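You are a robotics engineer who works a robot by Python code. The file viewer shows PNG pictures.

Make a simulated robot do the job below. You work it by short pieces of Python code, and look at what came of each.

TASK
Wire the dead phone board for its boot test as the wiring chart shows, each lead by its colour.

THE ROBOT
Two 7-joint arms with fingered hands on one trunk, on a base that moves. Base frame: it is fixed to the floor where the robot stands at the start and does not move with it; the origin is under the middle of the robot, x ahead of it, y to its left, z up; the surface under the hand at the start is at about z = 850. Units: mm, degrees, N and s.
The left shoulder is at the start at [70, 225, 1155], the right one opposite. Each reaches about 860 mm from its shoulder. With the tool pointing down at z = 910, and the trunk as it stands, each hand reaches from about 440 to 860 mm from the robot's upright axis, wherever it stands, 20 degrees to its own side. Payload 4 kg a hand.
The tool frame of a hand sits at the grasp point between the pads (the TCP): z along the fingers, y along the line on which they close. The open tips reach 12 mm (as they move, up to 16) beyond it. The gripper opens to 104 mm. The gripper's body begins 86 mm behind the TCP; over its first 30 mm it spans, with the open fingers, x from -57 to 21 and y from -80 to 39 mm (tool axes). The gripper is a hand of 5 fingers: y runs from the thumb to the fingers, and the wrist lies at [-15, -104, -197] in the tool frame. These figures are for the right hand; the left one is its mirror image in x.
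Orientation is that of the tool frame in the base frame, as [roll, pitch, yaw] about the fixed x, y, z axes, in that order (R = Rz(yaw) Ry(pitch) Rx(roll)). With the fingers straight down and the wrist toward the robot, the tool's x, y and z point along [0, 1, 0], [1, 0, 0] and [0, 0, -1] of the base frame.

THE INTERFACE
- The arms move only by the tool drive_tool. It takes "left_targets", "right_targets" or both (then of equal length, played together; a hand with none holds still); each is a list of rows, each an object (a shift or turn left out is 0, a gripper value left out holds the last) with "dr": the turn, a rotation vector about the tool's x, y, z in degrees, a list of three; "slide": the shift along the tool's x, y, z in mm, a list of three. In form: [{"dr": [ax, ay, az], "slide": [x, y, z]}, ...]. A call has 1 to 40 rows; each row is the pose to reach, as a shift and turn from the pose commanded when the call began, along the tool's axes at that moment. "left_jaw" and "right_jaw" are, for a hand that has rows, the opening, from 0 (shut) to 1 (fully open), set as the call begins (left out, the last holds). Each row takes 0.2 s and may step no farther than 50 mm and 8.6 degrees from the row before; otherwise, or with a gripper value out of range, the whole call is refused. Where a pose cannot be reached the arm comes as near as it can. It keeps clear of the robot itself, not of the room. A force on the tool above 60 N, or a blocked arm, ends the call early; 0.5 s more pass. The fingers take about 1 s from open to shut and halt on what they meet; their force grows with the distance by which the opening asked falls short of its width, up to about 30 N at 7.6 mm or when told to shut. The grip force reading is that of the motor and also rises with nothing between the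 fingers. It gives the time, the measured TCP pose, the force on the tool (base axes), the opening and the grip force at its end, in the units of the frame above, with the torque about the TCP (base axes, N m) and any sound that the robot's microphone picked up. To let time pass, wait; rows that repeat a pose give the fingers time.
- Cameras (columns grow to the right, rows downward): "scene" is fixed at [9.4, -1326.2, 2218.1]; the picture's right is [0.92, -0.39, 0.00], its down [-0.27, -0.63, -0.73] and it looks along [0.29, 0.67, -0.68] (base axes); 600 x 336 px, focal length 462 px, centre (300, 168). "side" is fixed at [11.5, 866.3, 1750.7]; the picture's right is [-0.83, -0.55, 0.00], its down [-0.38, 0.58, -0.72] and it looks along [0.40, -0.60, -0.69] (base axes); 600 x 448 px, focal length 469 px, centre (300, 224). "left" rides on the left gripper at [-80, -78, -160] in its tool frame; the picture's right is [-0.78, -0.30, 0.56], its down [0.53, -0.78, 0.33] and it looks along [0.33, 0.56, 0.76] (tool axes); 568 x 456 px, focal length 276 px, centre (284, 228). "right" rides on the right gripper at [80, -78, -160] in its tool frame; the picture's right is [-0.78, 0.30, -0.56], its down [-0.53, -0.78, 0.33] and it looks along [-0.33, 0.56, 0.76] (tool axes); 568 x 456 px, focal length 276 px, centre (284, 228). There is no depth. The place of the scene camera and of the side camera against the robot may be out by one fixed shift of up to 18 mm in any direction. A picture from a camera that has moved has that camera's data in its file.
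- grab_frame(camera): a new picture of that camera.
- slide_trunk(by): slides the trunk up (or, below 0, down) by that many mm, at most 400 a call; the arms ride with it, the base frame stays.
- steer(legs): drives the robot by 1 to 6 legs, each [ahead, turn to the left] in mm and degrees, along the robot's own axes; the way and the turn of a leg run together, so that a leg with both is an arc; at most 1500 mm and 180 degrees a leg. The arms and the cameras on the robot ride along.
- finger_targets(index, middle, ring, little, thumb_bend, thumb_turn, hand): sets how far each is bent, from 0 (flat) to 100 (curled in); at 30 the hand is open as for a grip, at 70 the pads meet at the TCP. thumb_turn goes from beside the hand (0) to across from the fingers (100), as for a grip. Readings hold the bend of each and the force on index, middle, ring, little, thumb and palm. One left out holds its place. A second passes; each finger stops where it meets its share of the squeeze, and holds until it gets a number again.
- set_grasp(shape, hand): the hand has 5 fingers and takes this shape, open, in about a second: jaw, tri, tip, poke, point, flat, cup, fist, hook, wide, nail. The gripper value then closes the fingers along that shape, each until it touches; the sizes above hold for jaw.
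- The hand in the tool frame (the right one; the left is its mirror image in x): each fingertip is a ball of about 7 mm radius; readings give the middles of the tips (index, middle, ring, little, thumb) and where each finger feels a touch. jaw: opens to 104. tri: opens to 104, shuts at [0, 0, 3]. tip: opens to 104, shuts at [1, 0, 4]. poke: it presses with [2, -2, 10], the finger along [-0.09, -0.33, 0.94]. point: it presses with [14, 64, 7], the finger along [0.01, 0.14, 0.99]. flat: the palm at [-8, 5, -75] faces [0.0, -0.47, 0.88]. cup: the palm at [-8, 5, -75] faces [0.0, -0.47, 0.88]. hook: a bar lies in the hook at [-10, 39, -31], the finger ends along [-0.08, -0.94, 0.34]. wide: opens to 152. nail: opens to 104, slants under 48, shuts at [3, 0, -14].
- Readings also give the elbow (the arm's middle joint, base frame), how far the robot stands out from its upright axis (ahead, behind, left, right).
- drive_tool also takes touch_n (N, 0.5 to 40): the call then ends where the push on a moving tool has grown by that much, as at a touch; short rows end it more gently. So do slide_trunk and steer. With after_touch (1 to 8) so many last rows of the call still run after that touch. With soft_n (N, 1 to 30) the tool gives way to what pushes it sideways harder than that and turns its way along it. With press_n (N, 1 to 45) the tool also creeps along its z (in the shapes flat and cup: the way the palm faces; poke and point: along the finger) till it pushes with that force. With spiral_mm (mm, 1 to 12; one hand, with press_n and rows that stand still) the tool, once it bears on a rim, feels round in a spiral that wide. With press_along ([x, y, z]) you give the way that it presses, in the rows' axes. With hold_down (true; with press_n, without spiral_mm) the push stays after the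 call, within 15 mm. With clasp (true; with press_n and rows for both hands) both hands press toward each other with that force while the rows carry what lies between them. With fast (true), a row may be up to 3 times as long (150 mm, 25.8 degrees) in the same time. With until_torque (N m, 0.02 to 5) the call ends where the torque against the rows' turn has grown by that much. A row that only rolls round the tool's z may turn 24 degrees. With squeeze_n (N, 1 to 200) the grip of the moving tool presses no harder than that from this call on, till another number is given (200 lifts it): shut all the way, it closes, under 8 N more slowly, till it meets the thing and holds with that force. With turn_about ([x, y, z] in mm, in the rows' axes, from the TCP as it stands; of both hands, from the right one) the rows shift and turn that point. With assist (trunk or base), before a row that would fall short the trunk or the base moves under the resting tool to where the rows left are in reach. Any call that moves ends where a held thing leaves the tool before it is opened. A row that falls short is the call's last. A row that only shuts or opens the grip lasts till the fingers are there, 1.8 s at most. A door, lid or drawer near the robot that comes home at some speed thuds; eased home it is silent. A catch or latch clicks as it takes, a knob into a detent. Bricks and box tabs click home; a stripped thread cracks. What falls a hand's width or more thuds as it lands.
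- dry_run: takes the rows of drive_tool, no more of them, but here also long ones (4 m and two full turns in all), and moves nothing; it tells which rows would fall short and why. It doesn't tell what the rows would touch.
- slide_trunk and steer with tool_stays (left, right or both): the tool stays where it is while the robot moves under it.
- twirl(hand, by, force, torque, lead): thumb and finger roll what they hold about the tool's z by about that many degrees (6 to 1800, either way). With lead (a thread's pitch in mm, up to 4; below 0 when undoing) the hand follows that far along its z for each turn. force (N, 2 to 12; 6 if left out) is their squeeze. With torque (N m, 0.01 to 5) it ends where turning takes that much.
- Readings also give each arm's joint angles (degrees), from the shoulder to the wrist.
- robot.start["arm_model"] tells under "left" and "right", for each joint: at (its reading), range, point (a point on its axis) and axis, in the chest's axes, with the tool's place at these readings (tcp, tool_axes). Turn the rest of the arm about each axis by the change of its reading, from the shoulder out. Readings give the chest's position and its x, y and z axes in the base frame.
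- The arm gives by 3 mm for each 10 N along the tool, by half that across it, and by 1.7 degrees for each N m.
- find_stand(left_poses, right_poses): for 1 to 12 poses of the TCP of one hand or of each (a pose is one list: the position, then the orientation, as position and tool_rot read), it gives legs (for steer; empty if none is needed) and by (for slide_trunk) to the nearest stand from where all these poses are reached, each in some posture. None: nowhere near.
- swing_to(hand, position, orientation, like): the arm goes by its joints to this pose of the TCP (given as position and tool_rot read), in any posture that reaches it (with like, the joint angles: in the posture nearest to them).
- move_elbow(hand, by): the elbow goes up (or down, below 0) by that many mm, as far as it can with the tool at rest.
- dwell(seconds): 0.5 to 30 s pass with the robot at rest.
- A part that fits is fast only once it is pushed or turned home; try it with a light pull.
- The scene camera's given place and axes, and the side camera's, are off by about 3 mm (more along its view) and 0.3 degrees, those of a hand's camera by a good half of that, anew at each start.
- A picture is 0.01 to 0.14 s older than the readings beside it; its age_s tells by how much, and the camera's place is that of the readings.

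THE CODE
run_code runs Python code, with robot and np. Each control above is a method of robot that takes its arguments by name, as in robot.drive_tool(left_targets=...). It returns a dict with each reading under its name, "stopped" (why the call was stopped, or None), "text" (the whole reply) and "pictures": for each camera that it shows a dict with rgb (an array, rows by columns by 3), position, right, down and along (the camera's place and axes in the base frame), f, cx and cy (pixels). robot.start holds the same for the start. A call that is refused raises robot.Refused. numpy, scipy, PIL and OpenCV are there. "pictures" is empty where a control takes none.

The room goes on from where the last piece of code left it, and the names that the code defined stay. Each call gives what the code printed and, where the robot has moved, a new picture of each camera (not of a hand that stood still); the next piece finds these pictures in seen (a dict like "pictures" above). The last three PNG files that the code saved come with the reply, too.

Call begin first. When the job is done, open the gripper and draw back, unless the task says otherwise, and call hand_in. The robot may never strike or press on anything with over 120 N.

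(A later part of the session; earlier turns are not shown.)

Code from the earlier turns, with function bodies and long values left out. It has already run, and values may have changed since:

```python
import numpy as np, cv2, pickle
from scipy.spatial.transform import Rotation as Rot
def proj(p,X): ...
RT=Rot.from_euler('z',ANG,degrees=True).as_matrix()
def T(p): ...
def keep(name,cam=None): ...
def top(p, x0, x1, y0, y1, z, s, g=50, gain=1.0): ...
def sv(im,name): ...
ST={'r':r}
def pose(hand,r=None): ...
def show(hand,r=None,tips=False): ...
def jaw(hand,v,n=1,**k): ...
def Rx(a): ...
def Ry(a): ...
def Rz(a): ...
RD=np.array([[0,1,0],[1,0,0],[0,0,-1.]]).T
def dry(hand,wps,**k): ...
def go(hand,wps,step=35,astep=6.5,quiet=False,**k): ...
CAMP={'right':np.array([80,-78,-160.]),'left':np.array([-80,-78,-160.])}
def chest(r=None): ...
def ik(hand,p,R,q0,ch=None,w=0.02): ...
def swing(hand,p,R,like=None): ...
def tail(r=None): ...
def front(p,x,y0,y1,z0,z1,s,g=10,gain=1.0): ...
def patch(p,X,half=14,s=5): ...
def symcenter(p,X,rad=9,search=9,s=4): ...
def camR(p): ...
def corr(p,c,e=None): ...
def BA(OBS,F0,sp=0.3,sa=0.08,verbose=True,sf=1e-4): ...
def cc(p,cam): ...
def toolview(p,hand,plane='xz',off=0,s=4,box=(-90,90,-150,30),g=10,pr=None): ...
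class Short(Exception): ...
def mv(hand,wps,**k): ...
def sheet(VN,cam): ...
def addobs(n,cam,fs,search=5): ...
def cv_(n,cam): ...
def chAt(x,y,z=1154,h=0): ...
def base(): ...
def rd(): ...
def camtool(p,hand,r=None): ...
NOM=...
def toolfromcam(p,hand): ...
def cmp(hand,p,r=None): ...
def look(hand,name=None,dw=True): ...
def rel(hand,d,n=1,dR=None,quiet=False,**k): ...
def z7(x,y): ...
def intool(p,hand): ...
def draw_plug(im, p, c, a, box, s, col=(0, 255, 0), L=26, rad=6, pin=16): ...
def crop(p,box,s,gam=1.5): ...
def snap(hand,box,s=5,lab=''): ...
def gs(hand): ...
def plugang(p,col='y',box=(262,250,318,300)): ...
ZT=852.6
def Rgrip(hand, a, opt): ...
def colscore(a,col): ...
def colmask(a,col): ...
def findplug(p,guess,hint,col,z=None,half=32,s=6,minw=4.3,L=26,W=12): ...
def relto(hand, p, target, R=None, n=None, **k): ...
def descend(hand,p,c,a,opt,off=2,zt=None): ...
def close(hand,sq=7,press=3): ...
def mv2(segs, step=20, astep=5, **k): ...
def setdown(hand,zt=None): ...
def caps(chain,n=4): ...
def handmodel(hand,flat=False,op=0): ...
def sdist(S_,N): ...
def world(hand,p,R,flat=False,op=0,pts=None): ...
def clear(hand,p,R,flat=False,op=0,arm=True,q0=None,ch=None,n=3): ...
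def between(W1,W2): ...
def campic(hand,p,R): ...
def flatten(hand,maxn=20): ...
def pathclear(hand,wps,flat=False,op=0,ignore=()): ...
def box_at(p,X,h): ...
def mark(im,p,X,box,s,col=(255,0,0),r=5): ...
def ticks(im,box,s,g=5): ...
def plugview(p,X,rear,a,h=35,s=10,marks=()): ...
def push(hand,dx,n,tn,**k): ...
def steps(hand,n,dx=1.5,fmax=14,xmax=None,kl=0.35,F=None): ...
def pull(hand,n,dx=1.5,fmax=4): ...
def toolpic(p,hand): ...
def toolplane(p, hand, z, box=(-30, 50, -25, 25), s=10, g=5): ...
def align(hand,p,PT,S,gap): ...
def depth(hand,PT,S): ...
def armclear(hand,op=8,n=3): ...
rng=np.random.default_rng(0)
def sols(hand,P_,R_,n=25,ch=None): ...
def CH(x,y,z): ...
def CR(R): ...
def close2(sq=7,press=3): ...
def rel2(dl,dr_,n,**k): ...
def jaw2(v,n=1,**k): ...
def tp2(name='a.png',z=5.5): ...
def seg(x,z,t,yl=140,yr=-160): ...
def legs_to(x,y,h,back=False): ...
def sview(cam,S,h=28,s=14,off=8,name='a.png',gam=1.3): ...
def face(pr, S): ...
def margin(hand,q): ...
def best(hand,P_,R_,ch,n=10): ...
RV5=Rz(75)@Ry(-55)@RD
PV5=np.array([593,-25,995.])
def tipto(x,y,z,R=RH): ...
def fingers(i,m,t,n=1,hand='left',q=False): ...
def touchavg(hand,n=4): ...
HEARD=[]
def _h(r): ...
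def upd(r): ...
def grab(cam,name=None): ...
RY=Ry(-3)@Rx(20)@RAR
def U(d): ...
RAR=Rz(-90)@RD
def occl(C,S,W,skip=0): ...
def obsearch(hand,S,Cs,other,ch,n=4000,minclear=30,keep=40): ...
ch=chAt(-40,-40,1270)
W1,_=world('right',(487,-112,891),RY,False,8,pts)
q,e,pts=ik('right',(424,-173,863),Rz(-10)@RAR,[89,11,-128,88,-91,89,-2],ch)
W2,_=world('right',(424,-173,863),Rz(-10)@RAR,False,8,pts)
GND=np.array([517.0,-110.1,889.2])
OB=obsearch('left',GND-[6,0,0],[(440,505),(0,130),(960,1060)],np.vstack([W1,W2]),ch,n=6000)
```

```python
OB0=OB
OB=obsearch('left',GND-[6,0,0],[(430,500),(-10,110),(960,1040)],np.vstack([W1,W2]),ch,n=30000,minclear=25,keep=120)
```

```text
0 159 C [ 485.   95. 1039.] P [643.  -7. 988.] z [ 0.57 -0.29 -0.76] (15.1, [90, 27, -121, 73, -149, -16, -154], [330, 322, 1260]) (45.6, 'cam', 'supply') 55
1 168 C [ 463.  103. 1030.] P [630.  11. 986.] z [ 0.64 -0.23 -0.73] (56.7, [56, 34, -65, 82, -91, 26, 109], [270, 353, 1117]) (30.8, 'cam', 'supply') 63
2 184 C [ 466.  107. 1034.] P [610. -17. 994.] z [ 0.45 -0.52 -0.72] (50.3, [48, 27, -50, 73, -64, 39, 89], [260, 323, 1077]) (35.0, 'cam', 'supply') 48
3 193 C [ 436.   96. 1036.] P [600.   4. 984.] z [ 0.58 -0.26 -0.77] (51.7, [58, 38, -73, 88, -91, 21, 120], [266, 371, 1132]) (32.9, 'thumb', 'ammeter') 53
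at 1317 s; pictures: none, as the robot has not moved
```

```python
mv('right',[((380,-220,1020),Rz(45)@RD)])
upd(robot.slide_trunk(by=float(1270-chest()[0][2])))
r=upd(robot.steer(legs=legs_to(-40,-40,0))); print(base(),r['stopped'],chest()[0])
ch=chest()
s=sols('right',np.array([420,-173,1060.]),Rz(-10)@RAR,20,ch); print(s[:5])
show('right'); show('left')
```

```text
right t 1319.0 pos [ 378.29 -220.17 1019.9 ] x [-0.707, 0.707, -0.005] z [0.009, 0.001, -1.0] F [-0.35  0.1  -0.9 ] gap 26.0 grip 0.1 stop None
   q [90.1, 48.2, -87.1, 105.3, 81.4, -56.5, 15.3] elbow [ 132.97 -557.06 1199.8 ]
   err [-1.71 -0.17 -0.1 ] [ 0.07 -0.49  0.  ]
[-42.01 -40.32   0.  ] None [ -44.72  -43.05 1268.1 ]
[(3.0, [130, -1, -144, 99, -53, 79, -17], [286, -248, 1469]), (3.0, [124, 6, -135, 99, 118, -88, 169], [306, -290, 1440]), (3.0, [124, 6, -135, 99, 118, -88, 169], [306, -290, 1440]), (3.0, [124, 6, -135, 99, 118, -88, 169], [306, -290, 1440]), (3.0, [124, 6, -135, 99, 118, -88, 169], [306, -290, 1440])]
right t 1324.6 pos [ 510.07 -166.45 1089.9 ] x [-0.701, 0.713, -0.003] z [0.006, 0.001, -1.0] F [-0.44  0.07 -0.2 ] gap 26.0 grip 0.0 stop None
   q [90.9, 48.0, -87.8, 105.0, 82.1, -56.3, 15.0] elbow [ 262.06 -500.72 1273.4 ]
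left t 1324.6 pos [ 451.18  354.19 1110.5 ] x [0.012, 1.0, 0.0] z [0.002, -0.0, -1.0] F [-0.34  0.42 -0.2 ] gap 26.0 grip 0.1 stop None
   q [55.8, 84.0, -46.2, 115.8, 72.2, -68.1, 32.0] elbow [  77.56  507.94 1254.1 ]
at 1325 s; pictures: scene, right, left, side
```

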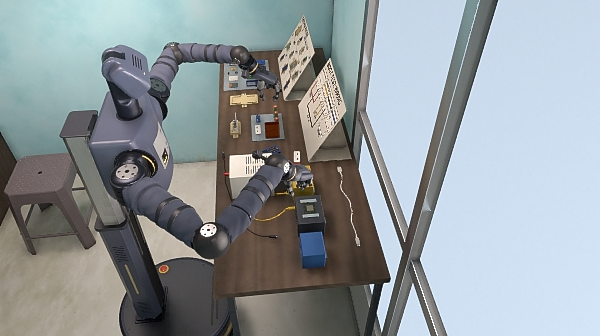

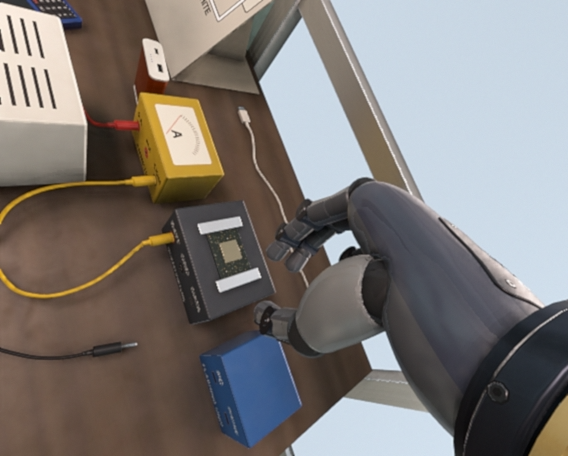

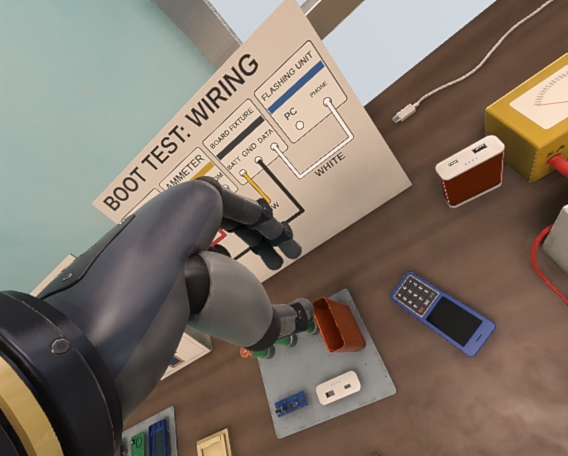

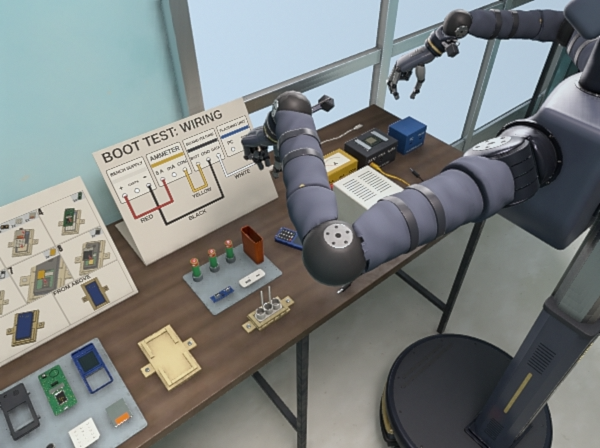

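```python
print(sols('right',np.array([440,-180,1050.]),RY,14,ch)[:3])
swing('right',[440,-180,1050],RY,like=[95,22,-105,98,-95,97,-12])
print(dry('right',[((425,-175,930),RY),((422,-175,905),Rz(-10)@RAR),((422,-175,863),Rz(-10)@RAR)])['text'][:400])
```

```text
[]
right t 1329.0 pos [ 440.09 -180.18 1051.5 ] x [0.999, -0.002, 0.052] z [0.05, 0.34, -0.939] F [ 0.14  0.57 -0.3 ] gap 26.0 grip 0.0 stop None
   q [105.9, 32.8, -109.2, 108.6, -88.1, 91.6, -16.4] elbow [ 304.29 -429.86 1345.5 ]
every row is in reach
right fingertips at the last pose, as now bent (base frame): [[349.0, -315.0, 857.0], [334.0, -307.0, 857.0], [332.0, -275.0, 916.0], [323.0, -268.0, 924.0], [361.0, -273.0, 859.0]]
at 1329 s; pictures: scene, right, side
```

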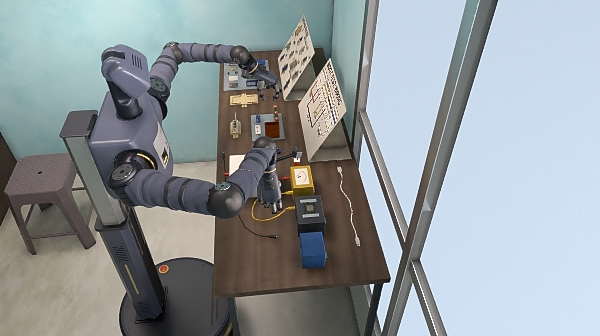

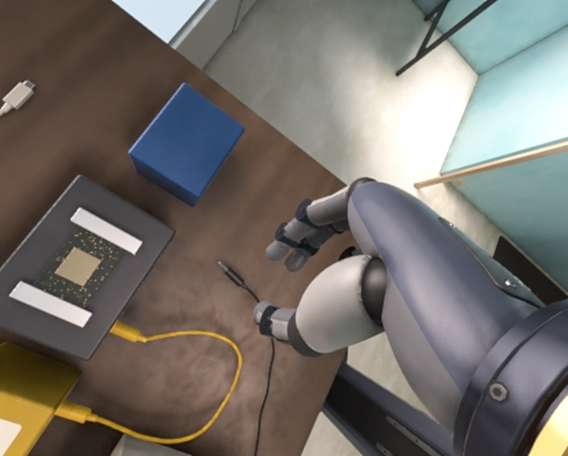

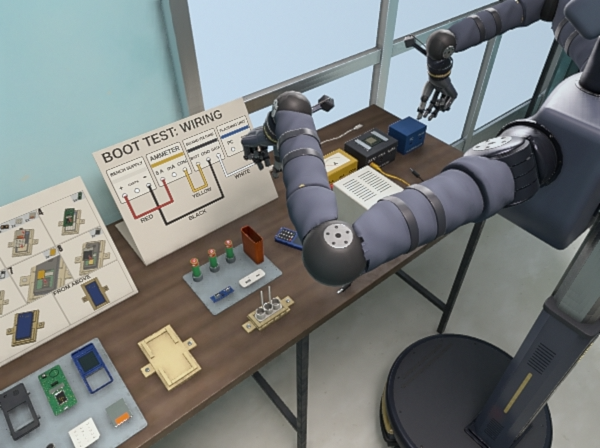

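```python
mv('right',[((425,-175,930),RY),((420,-175,905),Rz(-10)@RAR)])
jaw('right',0.27)
PO,RO,qO=OB[1]
print(pathclear('left',[(PO+[-60,60,110],RO),(PO+[0,0,60],RO),(PO,RO)],op=8))
print(dry('left',[(PO+[-60,60,110],RO),(PO+[0,0,60],RO),(PO,RO)])['text'][:400])
p=look('right'); sv(top(p,385,465,-215,-135,ZT+6,10,10,1.4),'a.png')
```

```text
right t 1331.2 pos [ 418.49 -175.39  903.  ] x [0.985, -0.174, -0.002] z [-0.002, -0.001, -1.0] F [0.45 0.56 0.1 ] gap 26.0 grip 0.1 stop None
   q [90.3, 13.6, -120.0, 92.0, -91.6, 97.2, -1.3] elbow [ 350.54 -329.15 1254.4 ]
   err [-1.51 -0.39 -2.  ] [-0.08  0.12  0.  ]
[(128.6, 'thumb', 'supply'), (89.8, 'cam', 'supply'), (30.8, 'cam', 'supply')]
every row is in reach
left fingertips at the last pose, as now bent (base frame): [[593.0, -199.0, 984.0], [608.0, -199.0, 995.0], [595.0, -149.0, 1040.0], [600.0, -146.0, 1050.0], [612.0, -159.0, 977.0]]
at 1332 s; pictures: scene, right, side, a.png
```

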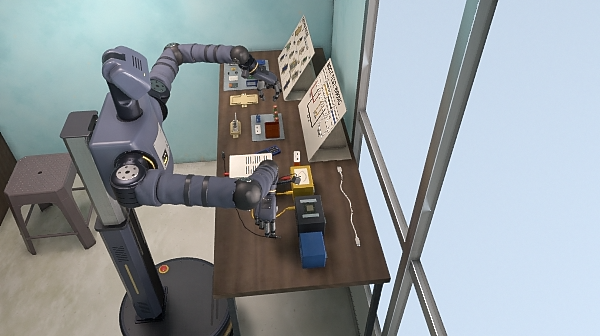

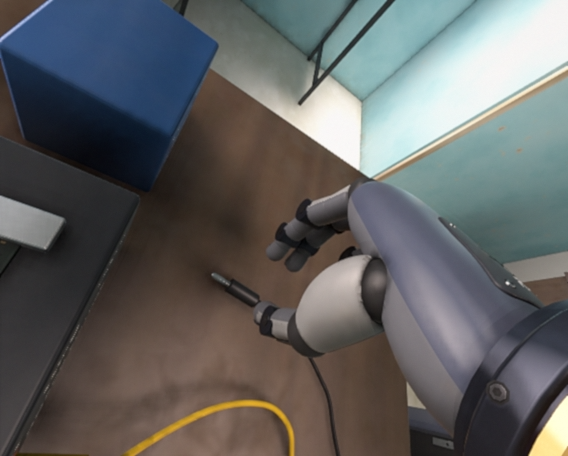

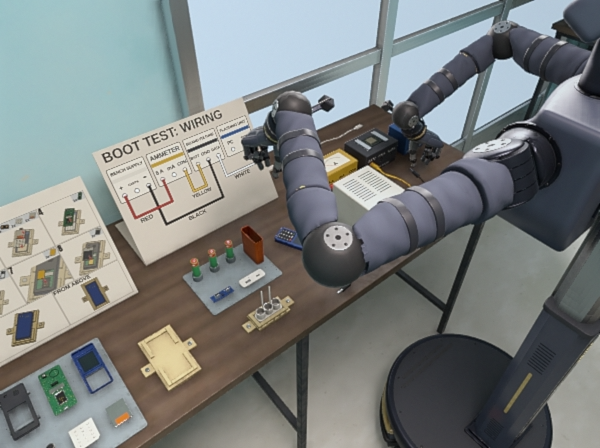

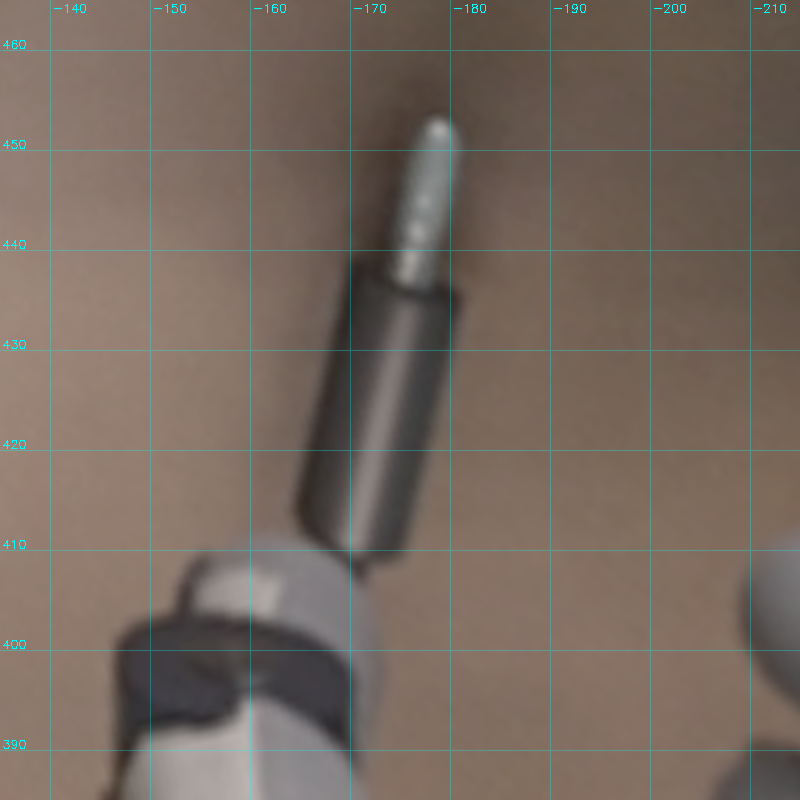

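```python
mv('left',[(PO+[-60,60,110],RO),(PO+[0,0,60],RO)])
mv('left',[(PO+[0,0,5],RO)],step=15); print(armclear('left'))
sview('left',GND,h=35,s=9,name='b.png')
p=look('right')
descend('right',p,np.array([423.8,-172.9]),U(-12),'A',off=1.5)
p=look('right'); print(p['tool'][0])
sv(toolplane(p,'right',5.0,(-35,40,-25,30),10),'a.png')
```

```text
left t 1336.0 pos [ 629.13   11.19 1043.9 ] x [0.766, 0.227, 0.602] z [0.643, -0.234, -0.73] F [ 1.11  0.14 -0.4 ] gap 26.0 grip 0.1 stop None
   q [59.1, 34.6, -60.7, 85.7, 85.0, -32.8, -63.5] elbow [ 274.3   356.81 1129.3 ]
   err [-0.69  0.1  -2.51] [-0.34  0.08 -0.19]
left t 1337.2 pos [629.53  10.27 993.7 ] x [0.763, 0.228, 0.605] z [0.645, -0.222, -0.731] F [-0.36  1.15 -0.1 ] gap 26.0 grip 0.0 stop None
   q [54.5, 32.8, -60.9, 82.3, 85.6, -29.4, -69.1] elbow [ 262.35  345.76 1108.7 ]
   err [-0.3  -0.83  2.29] [0.18 0.03 0.27]
[(38.1, 'cam', 'supply'), (54.1, 'thumb', 'ammeter'), (64.6, 'index', 'fixture')]
S [472.22  76.7 ] dX [-1.05  1.41] dY [0.56 0.62] dZ [-1.18 -0.36]
target [ 422.33 -172.59] at [ 423.54 -172.77  862.6 ]
t 1341.4 gap 26.7 grip 0.1 ff [0.1, 0.0, 0.1, 0.0, 0.4, 0.1] tips [8.8, 20.4, 3.2] [-7.7, 21.2, 4.1] [-0.4, -22.1, 2.5] touch [None, None, None, None, [3.4, -26.4, 11.6]] stopped in row 8 (right hand): the force on the tool changed by as much as was asked; the commanded pose now lies on the row's line, as far along as the tool got
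[ 423.91 -172.49  863.36]
at 1342 s; pictures: scene, right, left, side, b.png, a.png
```

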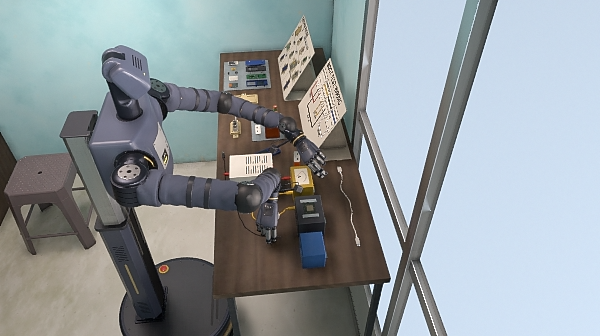

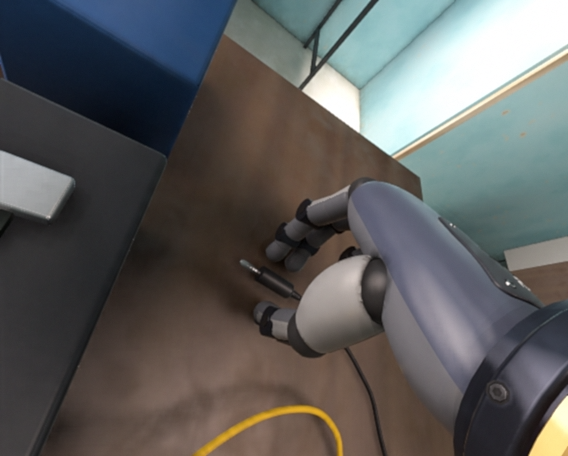

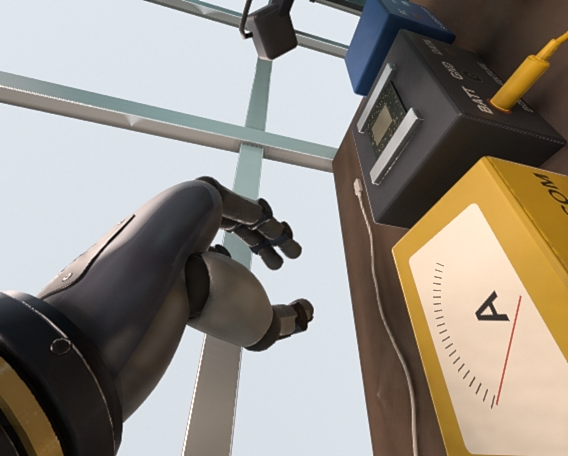

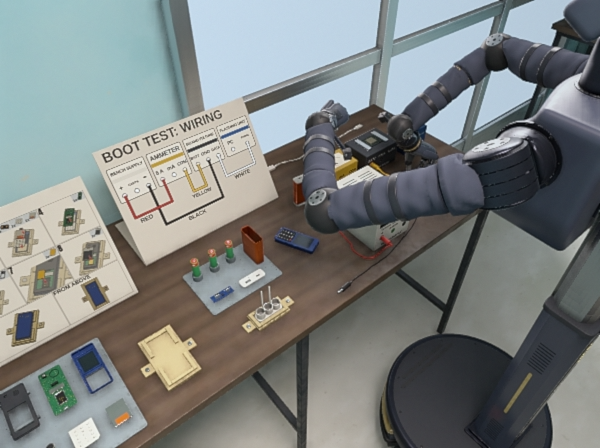

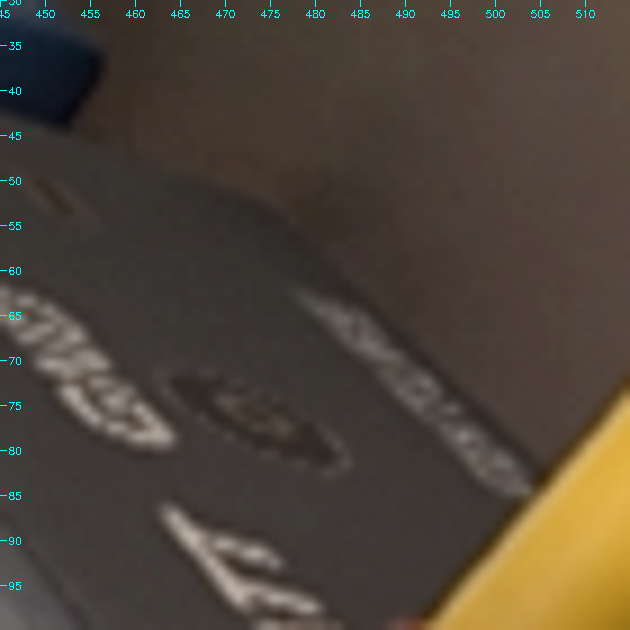

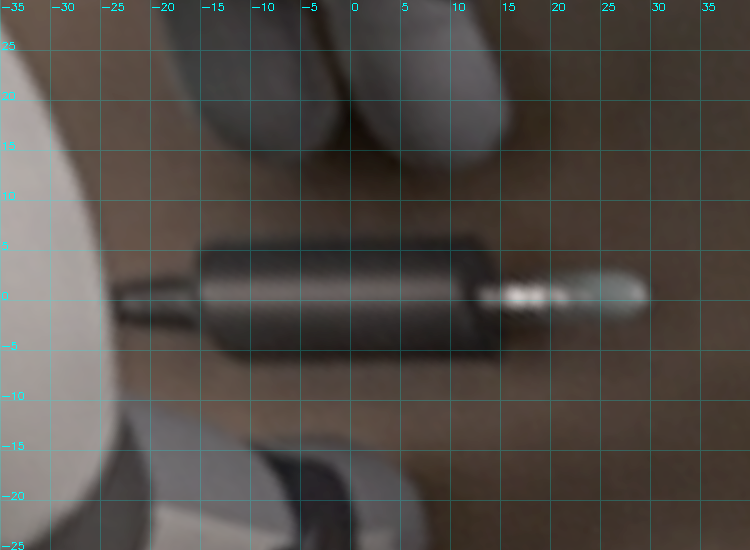

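```python
rel('right',[-2.2,0.4,3],1,quiet=True); rel('right',[0,0,-6],5,touch_n=2,quiet=True)
close('right')
PT=np.array([31.5,-1.5,5.8]); RG=Ry(-2)@Rx(18)@RAR
tg=GND+[-7,0,0]-RG@PT
go('right',[((430,-168,885),Rz(-8)@RAR),(tg+[-12,-6,2],RG),(tg,RG)],step=14,astep=6,quiet=True); gs('right')
p=look('right',dw=False); P_,R_=p['tool']; print('tip pred',P_+R_@PT-GND)
sv(toolplane(p,'right',5.8,(-30,40,-20,20),11),'a.png')
pl=look('left',dw=False); b=box_at(pl,GND-[12,0,0],36); im=crop(pl,b,10,1.5); mark(im,pl,P_+R_@PT,b,10); ticks(im,b,10); sv(im,'b.png'); print(proj(pl,P_+R_@PT),proj(pl,GND))
```

```text
t 1346.8 gap 5.2 grip 7.3 ff [4.3, 3.2, 0.0, 0.0, 8.7, 0.0] tips [8.5, 10.4, 4.9] [-7.8, 9.1, 4.3] [-0.1, -11.7, 3.2] touch [[10.0, 5.6, 4.9], [-8.4, 4.4, 4.6], None, None, [-0.6, -8.1, 6.9]] None
t 1348.9 gap 5.4 grip 6.5 ff [3.4, 3.2, 0.1, 0.0, 6.5, 0.0] tips [8.5, 10.4, 4.9] [-7.8, 9.1, 4.3] [-0.1, -11.7, 3.2] touch [[9.4, 5.2, 4.6], [-8.5, 4.6, 5.4], None, None, [0.4, -6.6, 4.6]] None
tip pred [-6.27  1.22 -1.58]
[479.14  70.83] [469.82  78.48]
at 1349 s; pictures: scene, right, side, a.png, b.png
```

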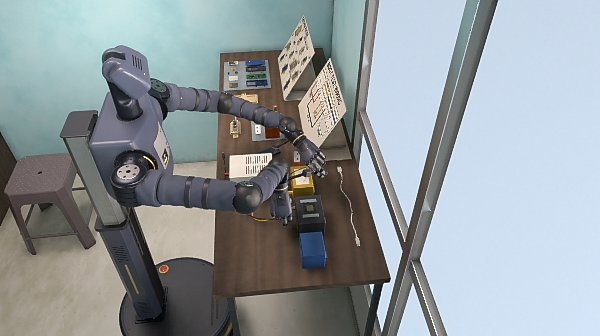

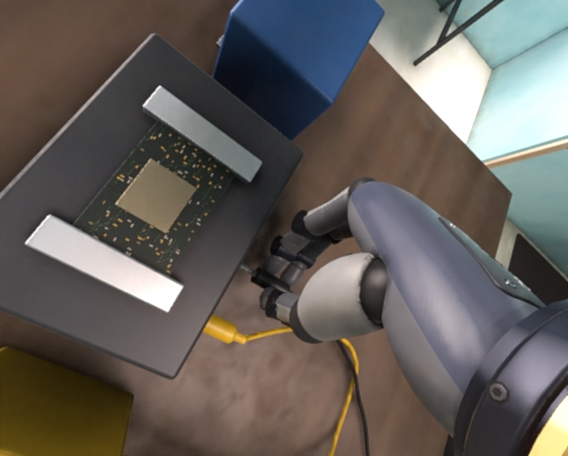

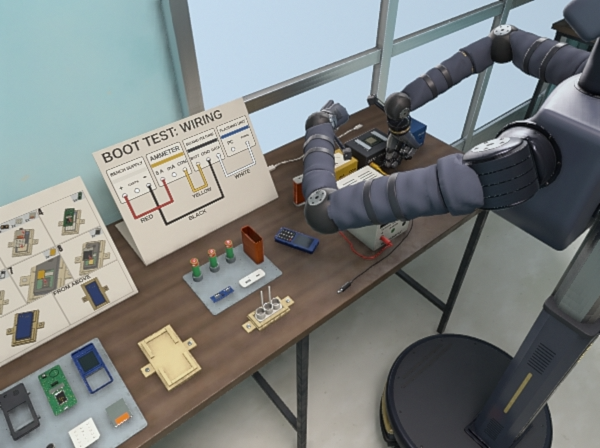

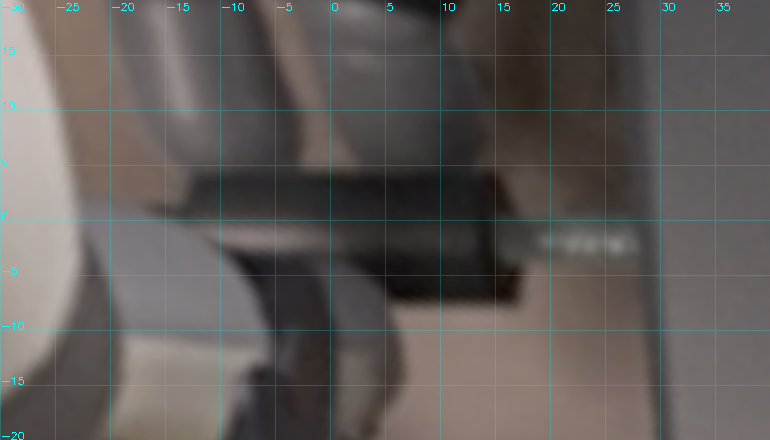

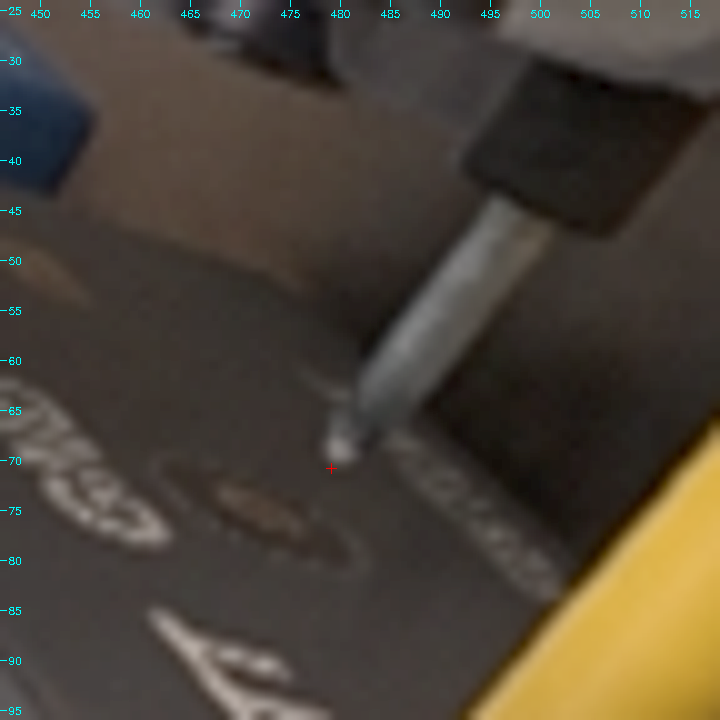

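```python
rel('right',[3,-1.8,1.5],2,quiet=True); gs('right')
p=look('right',dw=False); P_,R_=p['tool']; PT=np.array([32,-2.1,5.8]); print('tip pred',P_+R_@PT-GND)
pl=look('left',dw=False); im=crop(pl,b,10,1.5); ticks(im,b,10); sv(im,'b.png')
```

```text
t 1349.4 gap 5.7 grip 7.2 ff [3.7, 3.7, 0.0, 0.1, 6.9, 0.1] tips [8.5, 10.4, 4.9] [-8.9, 10.4, 4.0] [-0.6, -12.4, 2.7] touch [[9.0, 4.8, 4.8], [-9.0, 5.1, 4.2], None, None, [-0.7, -7.6, 5.4]] None
tip pred [-2.91  0.33 -0.53]
at 1349 s; pictures: scene, side, b.png
```

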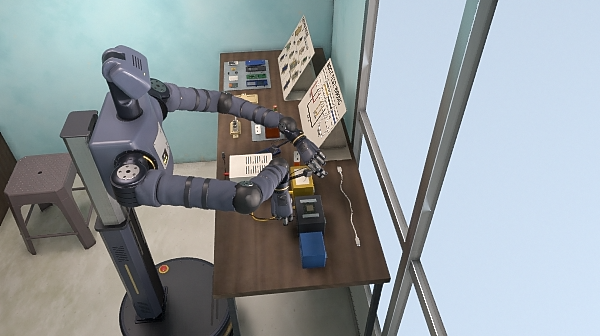

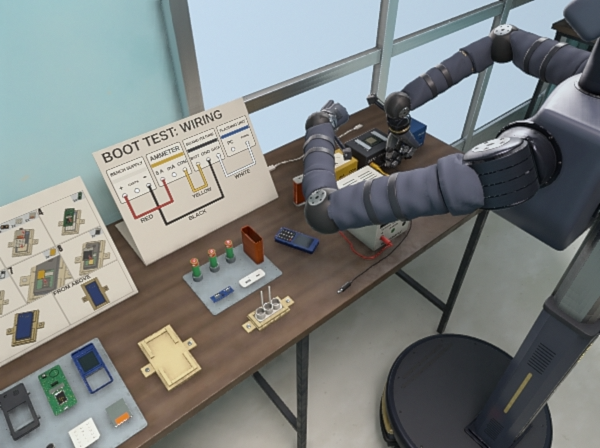

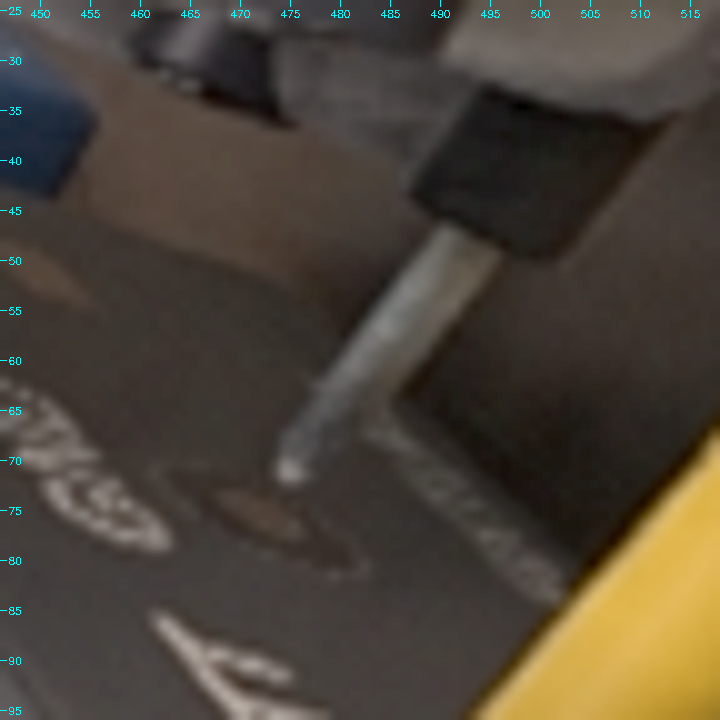

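```python
steps('right',7,2.0,5.0,xmax=492.5,kl=0.15); gs('right')
p=look('right',dw=False); P_,R_=p['tool']; print('tip pred',P_+R_@PT-GND)
pl=look('left',dw=False); im=crop(pl,b,10,1.5); ticks(im,b,10); sv(im,'b.png')
```

```text
0 [ 483.89 -113.65  893.6 ] F [-0.04 -0.54 -0.2 ] ff [3.7, 3.6, 7.1] tipx 8.5 -8.9 -0.6 [] 
1 [ 485.2  -114.49  894.  ] F [-0.19 -0.06  0.1 ] ff [3.7, 3.7, 7.0] tipx 8.5 -8.9 -0.6 [] 
2 [ 487.64 -113.94  894.3 ] F [-0.53 -1.    0.8 ] ff [3.1, 4.0, 7.0] tipx 9.4 -8.9 -0.6 [] 
3 [ 488.79 -114.94  894.3 ] F [-1.71  0.1  -0.5 ] ff [3.1, 4.0, 6.8] tipx 9.4 -8.9 -0.6 [] 
4 [ 489.66 -115.72  893.2 ] F [-3.57 -1.64 -0.7 ] ff [3.3, 3.5, 6.5] tipx 9.4 -8.9 -0.6 [] 
5 [ 493.18 -115.25  893.3 ] F [-3.68 -0.31  0.4 ] ff [3.8, 3.3, 6.5] tipx 9.4 -8.9 -0.6 [] 
t 1353.0 gap 4.8 grip 7.0 ff [3.8, 3.3, 0.1, 0.0, 6.5, 0.1] tips [9.4, 9.0, 4.2] [-8.9, 10.4, 4.0] [-0.6, -12.4, 2.7] touch [[8.8, 4.6, 5.2], [-8.4, 5.4, 5.2], None, None, [-1.2, -6.8, 5.0]] None
tip pred [ 8.29 -1.23  1.03]
at 1353 s; pictures: scene, right, side, b.png
```

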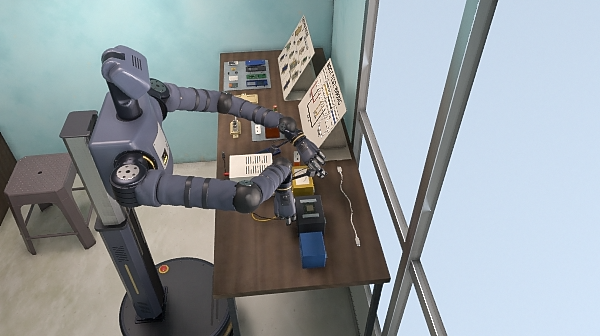

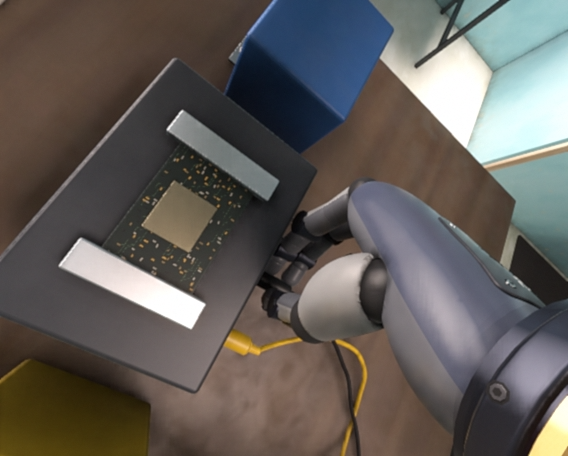

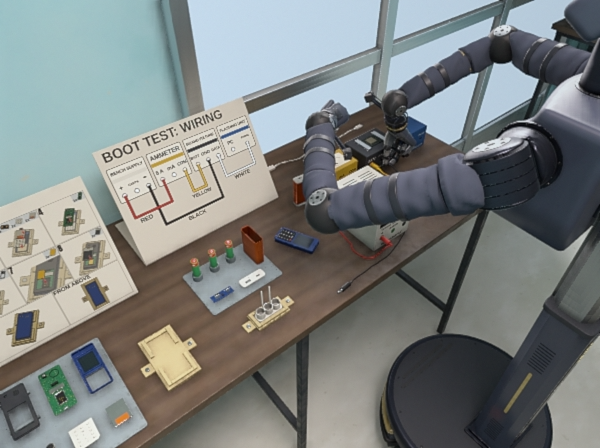

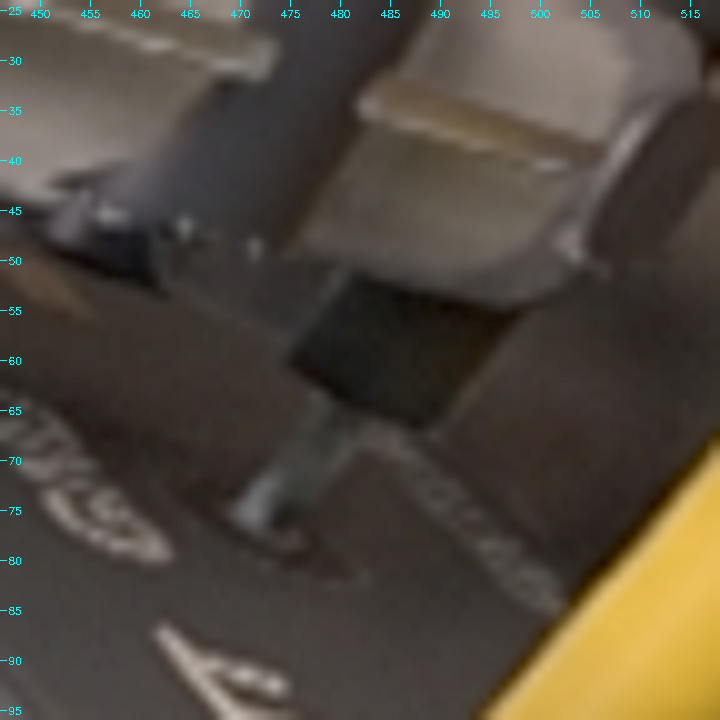

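```python
steps('right',2,1.3,5.5,xmax=495,kl=0.15)
rel('right',[-1.5,0,0],1,quiet=True)
jaw('right',0.22,n=3); gs('right')
p=look('right')
Pg=GND+np.array([-20.5,0,0])-RY@np.array([4.5,-1.2,3.3])
relto('right',p,Pg,RY,n=3)
p=look('right'); P_,R_=p['tool']; v=R_.T@(GND+[-20,0,0]-P_); print(P_,'plug axis in tool',v); gs('right')
sv(toolplane(p,'right',v[2],(-35,40,-25,25),10),'a.png')
pl=look('left',dw=False); im=crop(pl,b,10,1.5); ticks(im,b,10); sv(im,'b.png')
```

```text
0 [ 495.05 -113.52  892.4 ] F [-3.53 -0.78 -0.3 ] ff [4.3, 3.1, 6.5] tipx 9.4 -8.9 -0.6 [] 
t 1356.2 gap 22.2 grip 0.1 ff [0.0, 0.0, 0.0, 0.0, 0.0, 0.0] tips [8.6, 17.5, 3.8] [-8.8, 18.1, 3.6] [0.0, -19.8, 3.7] touch None None
[ 491.19 -112.1   893.6 ] plug axis in tool [ 5.58 -0.26  5.09]
t 1357.9 gap 22.2 grip 0.0 ff [0.0, 0.0, 0.1, 0.0, 0.1, 0.1] tips [8.6, 17.5, 3.8] [-8.8, 18.1, 3.6] [0.0, -19.8, 3.7] touch None None
at 1358 s; pictures: scene, right, side, a.png, b.png
```

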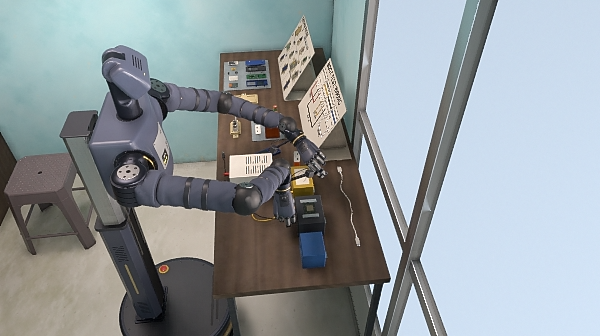

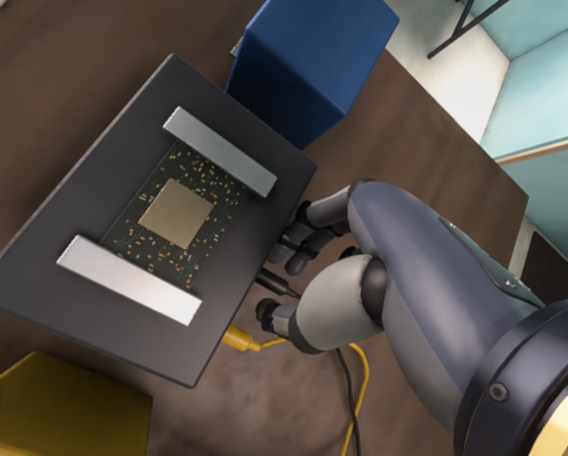

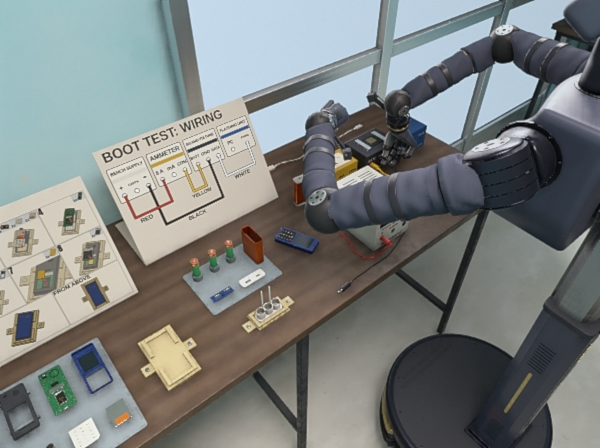

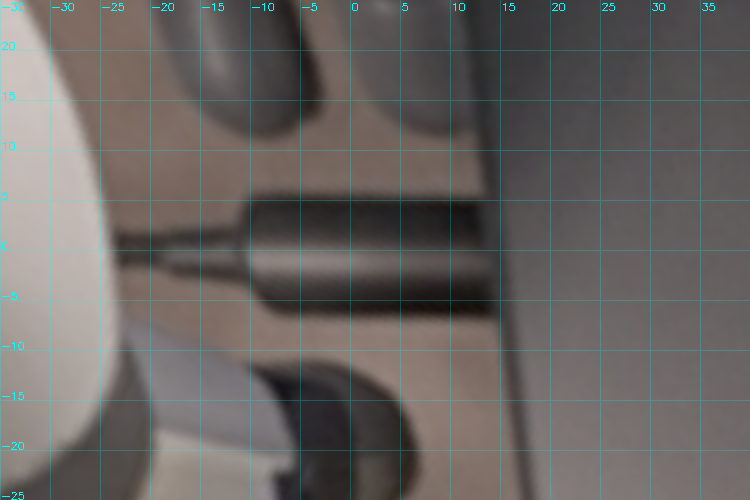

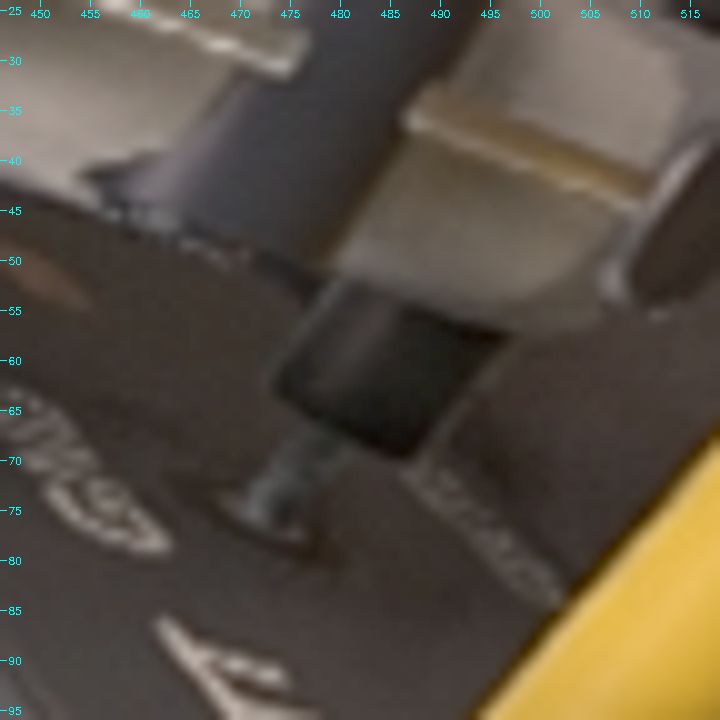

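```python
def seat(hand,xmax,fmax=15,n=14,dx=1.3,sq=20):
    jaw(hand,0,n=8,squeeze_n=sq); gs(hand)
    n0=len(HEARD)
    for i in range(n):
        steps(hand,1,dx,fmax,xmax=xmax,kl=0.15)
        F=RT.T@np.array(ST['r'][hand+'_wrist_force'])
        if len(HEARD)>n0 or -F[0]>fmax or pose(hand)[0][0]>xmax: break
    gs(hand)
rel('right',RY[:,2]*1.7+np.array([0.4,-0.6,0]),1,quiet=True)
seat('right',499.5)
pl=look('left',dw=False); im=crop(pl,b,10,1.5); ticks(im,b,10); sv(im,'b.png')
```

```text
t 1360.9 gap 4.6 grip 20.3 ff [8.7, 11.1, 0.0, 0.1, 19.7, 0.1] tips [8.8, 11.4, 5.0] [-10.8, 10.4, 4.4] [0.0, -9.9, 2.8] touch [[8.7, 5.6, 4.3], [-7.5, 6.0, 3.6], None, None, [-0.5, -4.9, 3.0]] None
0 [ 490.  -113.1  891.5] F [-2.72  1.67  0.2 ] ff [8.7, 11.3, 19.5] tipx 8.8 -10.8 0.0 [] 
0 [ 490.04 -112.88  891.9 ] F [-3.48  1.43  1.3 ] ff [9.0, 11.7, 19.5] tipx 8.8 -10.8 0.0 [] 
0 [ 490.35 -112.89  891.9 ] F [-6.76  0.51  1.2 ] ff [9.0, 12.8, 19.6] tipx 8.8 -10.8 0.0 [] 
0 [ 491.26 -111.77  892.2 ] F [-10.15   0.3    1.4 ] ff [8.8, 14.1, 20.1] tipx 8.8 -10.8 0.0 [] 
0 [ 491.73 -111.94  892.3 ] F [-11.43   1.05   0.7 ] ff [8.8, 14.4, 20.4] tipx 8.8 -10.8 -1.4 [] 
0 [ 491.83 -111.91  892.3 ] F [-12.29   0.78   1.2 ] ff [8.8, 14.7, 20.8] tipx 8.8 -10.8 -1.4 [] 
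0 [ 491.82 -112.22  891.6 ] F [-13.7   -0.08   1.3 ] ff [9.3, 15.5, 20.5] tipx 8.8 -10.8 -1.4 [] 
0 [ 491.98 -112.38  891.6 ] F [-16.19   0.19   1.  ] ff [8.9, 16.3, 21.3] tipx 8.8 -10.8 -1.4 [] 
t 1363.9 gap 4.5 grip 19.9 ff [8.9, 16.3, 0.0, 0.0, 21.3, 0.1] tips [8.8, 11.4, 5.0] [-10.8, 10.4, 4.4] [-1.4, -10.2, 3.5] touch [[9.6, 5.7, 3.9], [-8.5, 6.8, 4.4], None, None, [-0.8, -4.9, 3.5]] None
at 1364 s; pictures: scene, right, side, b.png
```

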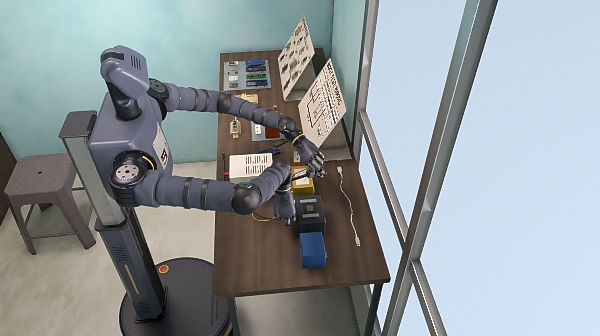

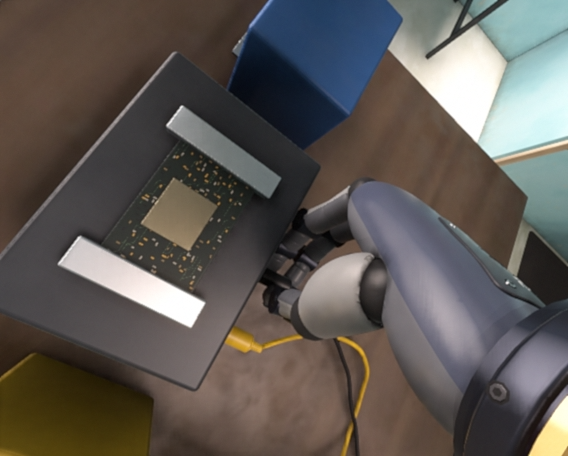

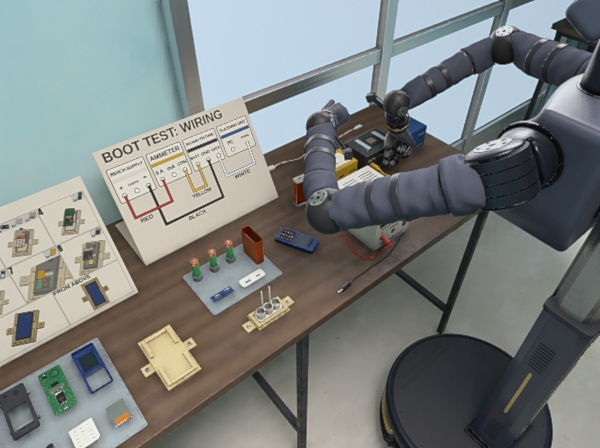

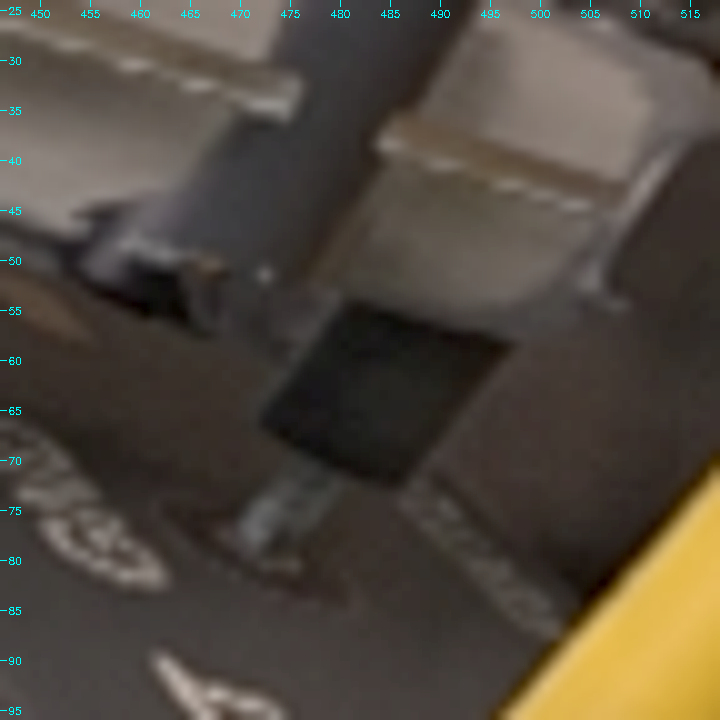

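```python
print(proj(pl,GND),pl['tool'][0]); show('right'); print(ST['r']['right_wrist_torque'] if 'right_wrist_torque' in ST['r'] else [k for k in ST['r'] if 'right' in k])
p=look('right',dw=False)
sv(top(p,500,630,-200,-30,929,6,10,1.5),'a.png')
```

```text
[470.64  80.75] [627.36  10.55 995.52]
right t 1363.9 pos [ 491.98 -112.38  891.6 ] x [0.999, 0.002, 0.044] z [0.04, 0.339, -0.94] F [-16.19   0.19   1.  ] gap 4.5 grip 19.9 stop None
   q [87.2, 14.9, -114.2, 82.8, -98.1, 80.2, -18.9] elbow [ 349.81 -333.88 1245.3 ]
['right_position', 'right_tool_rot', 'right_wrist_force', 'right_moment', 'right_finger_gap', 'right_grip_force', 'right_shape', 'right_bend', 'right_finger forces', 'right_fingertips', 'right_touch', 'right_joint angles', 'right_elbow', "right joints allow a turn about the tool's z of"]
at 1364 s; pictures: a.png
```

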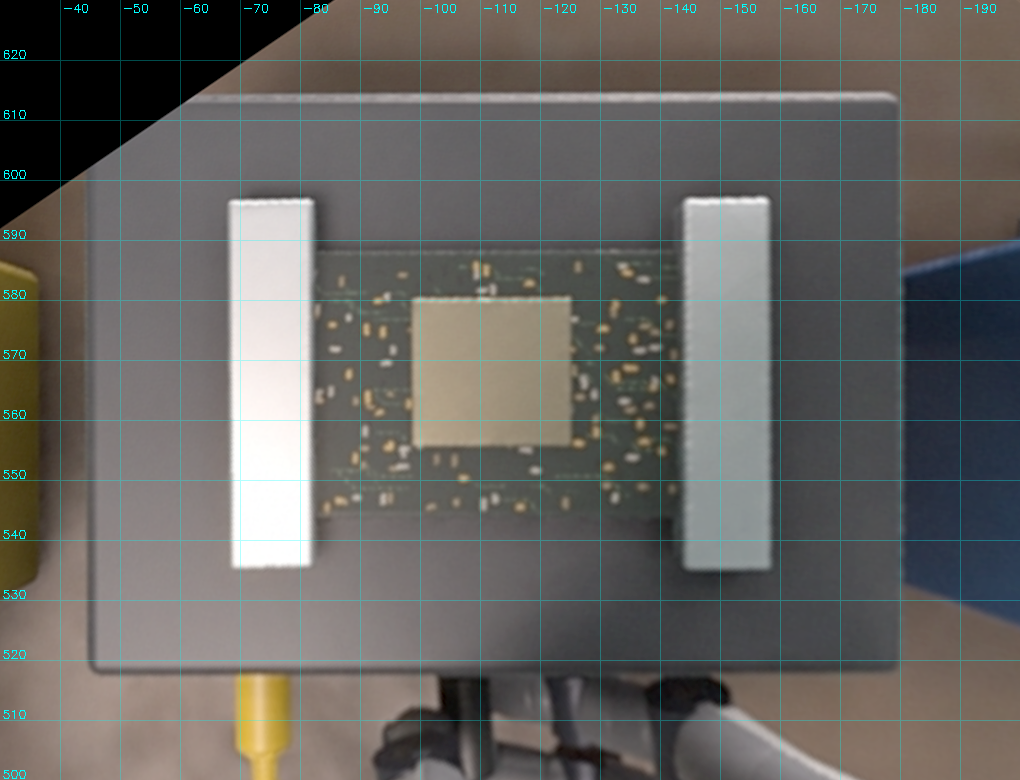

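```python
n0=len(HEARD)
for i in range(6):
    steps('right',1,1.0,21,kl=0.15)
    F=RT.T@np.array(ST['r']['right_wrist_force'])
    if len(HEARD)>n0 or -F[0]>21 or pose('right')[0][0]>499.5: break
gs('right'); print(ST['r']['right_moment'])
pl=look('left',dw=False); im=crop(pl,b,10,1.5); ticks(im,b,10); sv(im,'b.png'); print(proj(pl,GND))
```

```text
0 [ 492.26 -112.29  891.5 ] F [-17.93  -1.29   1.1 ] ff [9.3, 16.7, 20.9] tipx 8.8 -10.8 -1.4 [] 
0 [ 492.27 -111.98  891.8 ] F [-18.39  -0.49   1.2 ] ff [9.4, 16.8, 20.8] tipx 8.8 -10.8 -1.4 [] 
0 [ 492.74 -112.14  892.  ] F [-18.74   0.66   0.6 ] ff [8.9, 16.5, 21.0] tipx 8.8 -10.8 -1.4 [] 
0 [ 495.91 -111.89  892.9 ] F [-19.23   0.19   0.6 ] ff [9.5, 16.1, 20.9] tipx 8.8 -10.8 -1.4 [] 
0 [ 496.25 -111.99  892.6 ] F [-18.34   0.36   0.9 ] ff [9.3, 15.9, 21.4] tipx 8.8 -10.8 -1.4 [] 
>>> 1366.2 heard: snap
0 [ 500.   -112.92  892.2 ] F [-17.48  -1.05   1.2 ] ff [12.7, 15.5, 19.7] tipx 8.8 -10.8 -1.4 ['heard: snap'] 
t 1366.2 gap 4.3 grip 20.2 ff [12.7, 15.5, 0.0, 0.1, 19.7, 0.1] tips [8.8, 11.4, 5.0] [-10.8, 10.4, 4.4] [-1.4, -10.2, 3.5] touch [[7.9, 5.7, 4.3], [-9.4, 7.1, 4.0], None, None, [-1.4, -4.8, 3.1]] None
[-0.01, 0.0, -0.17]
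[470.61  80.8 ]
at 1366 s; pictures: scene, right, side, b.png
```

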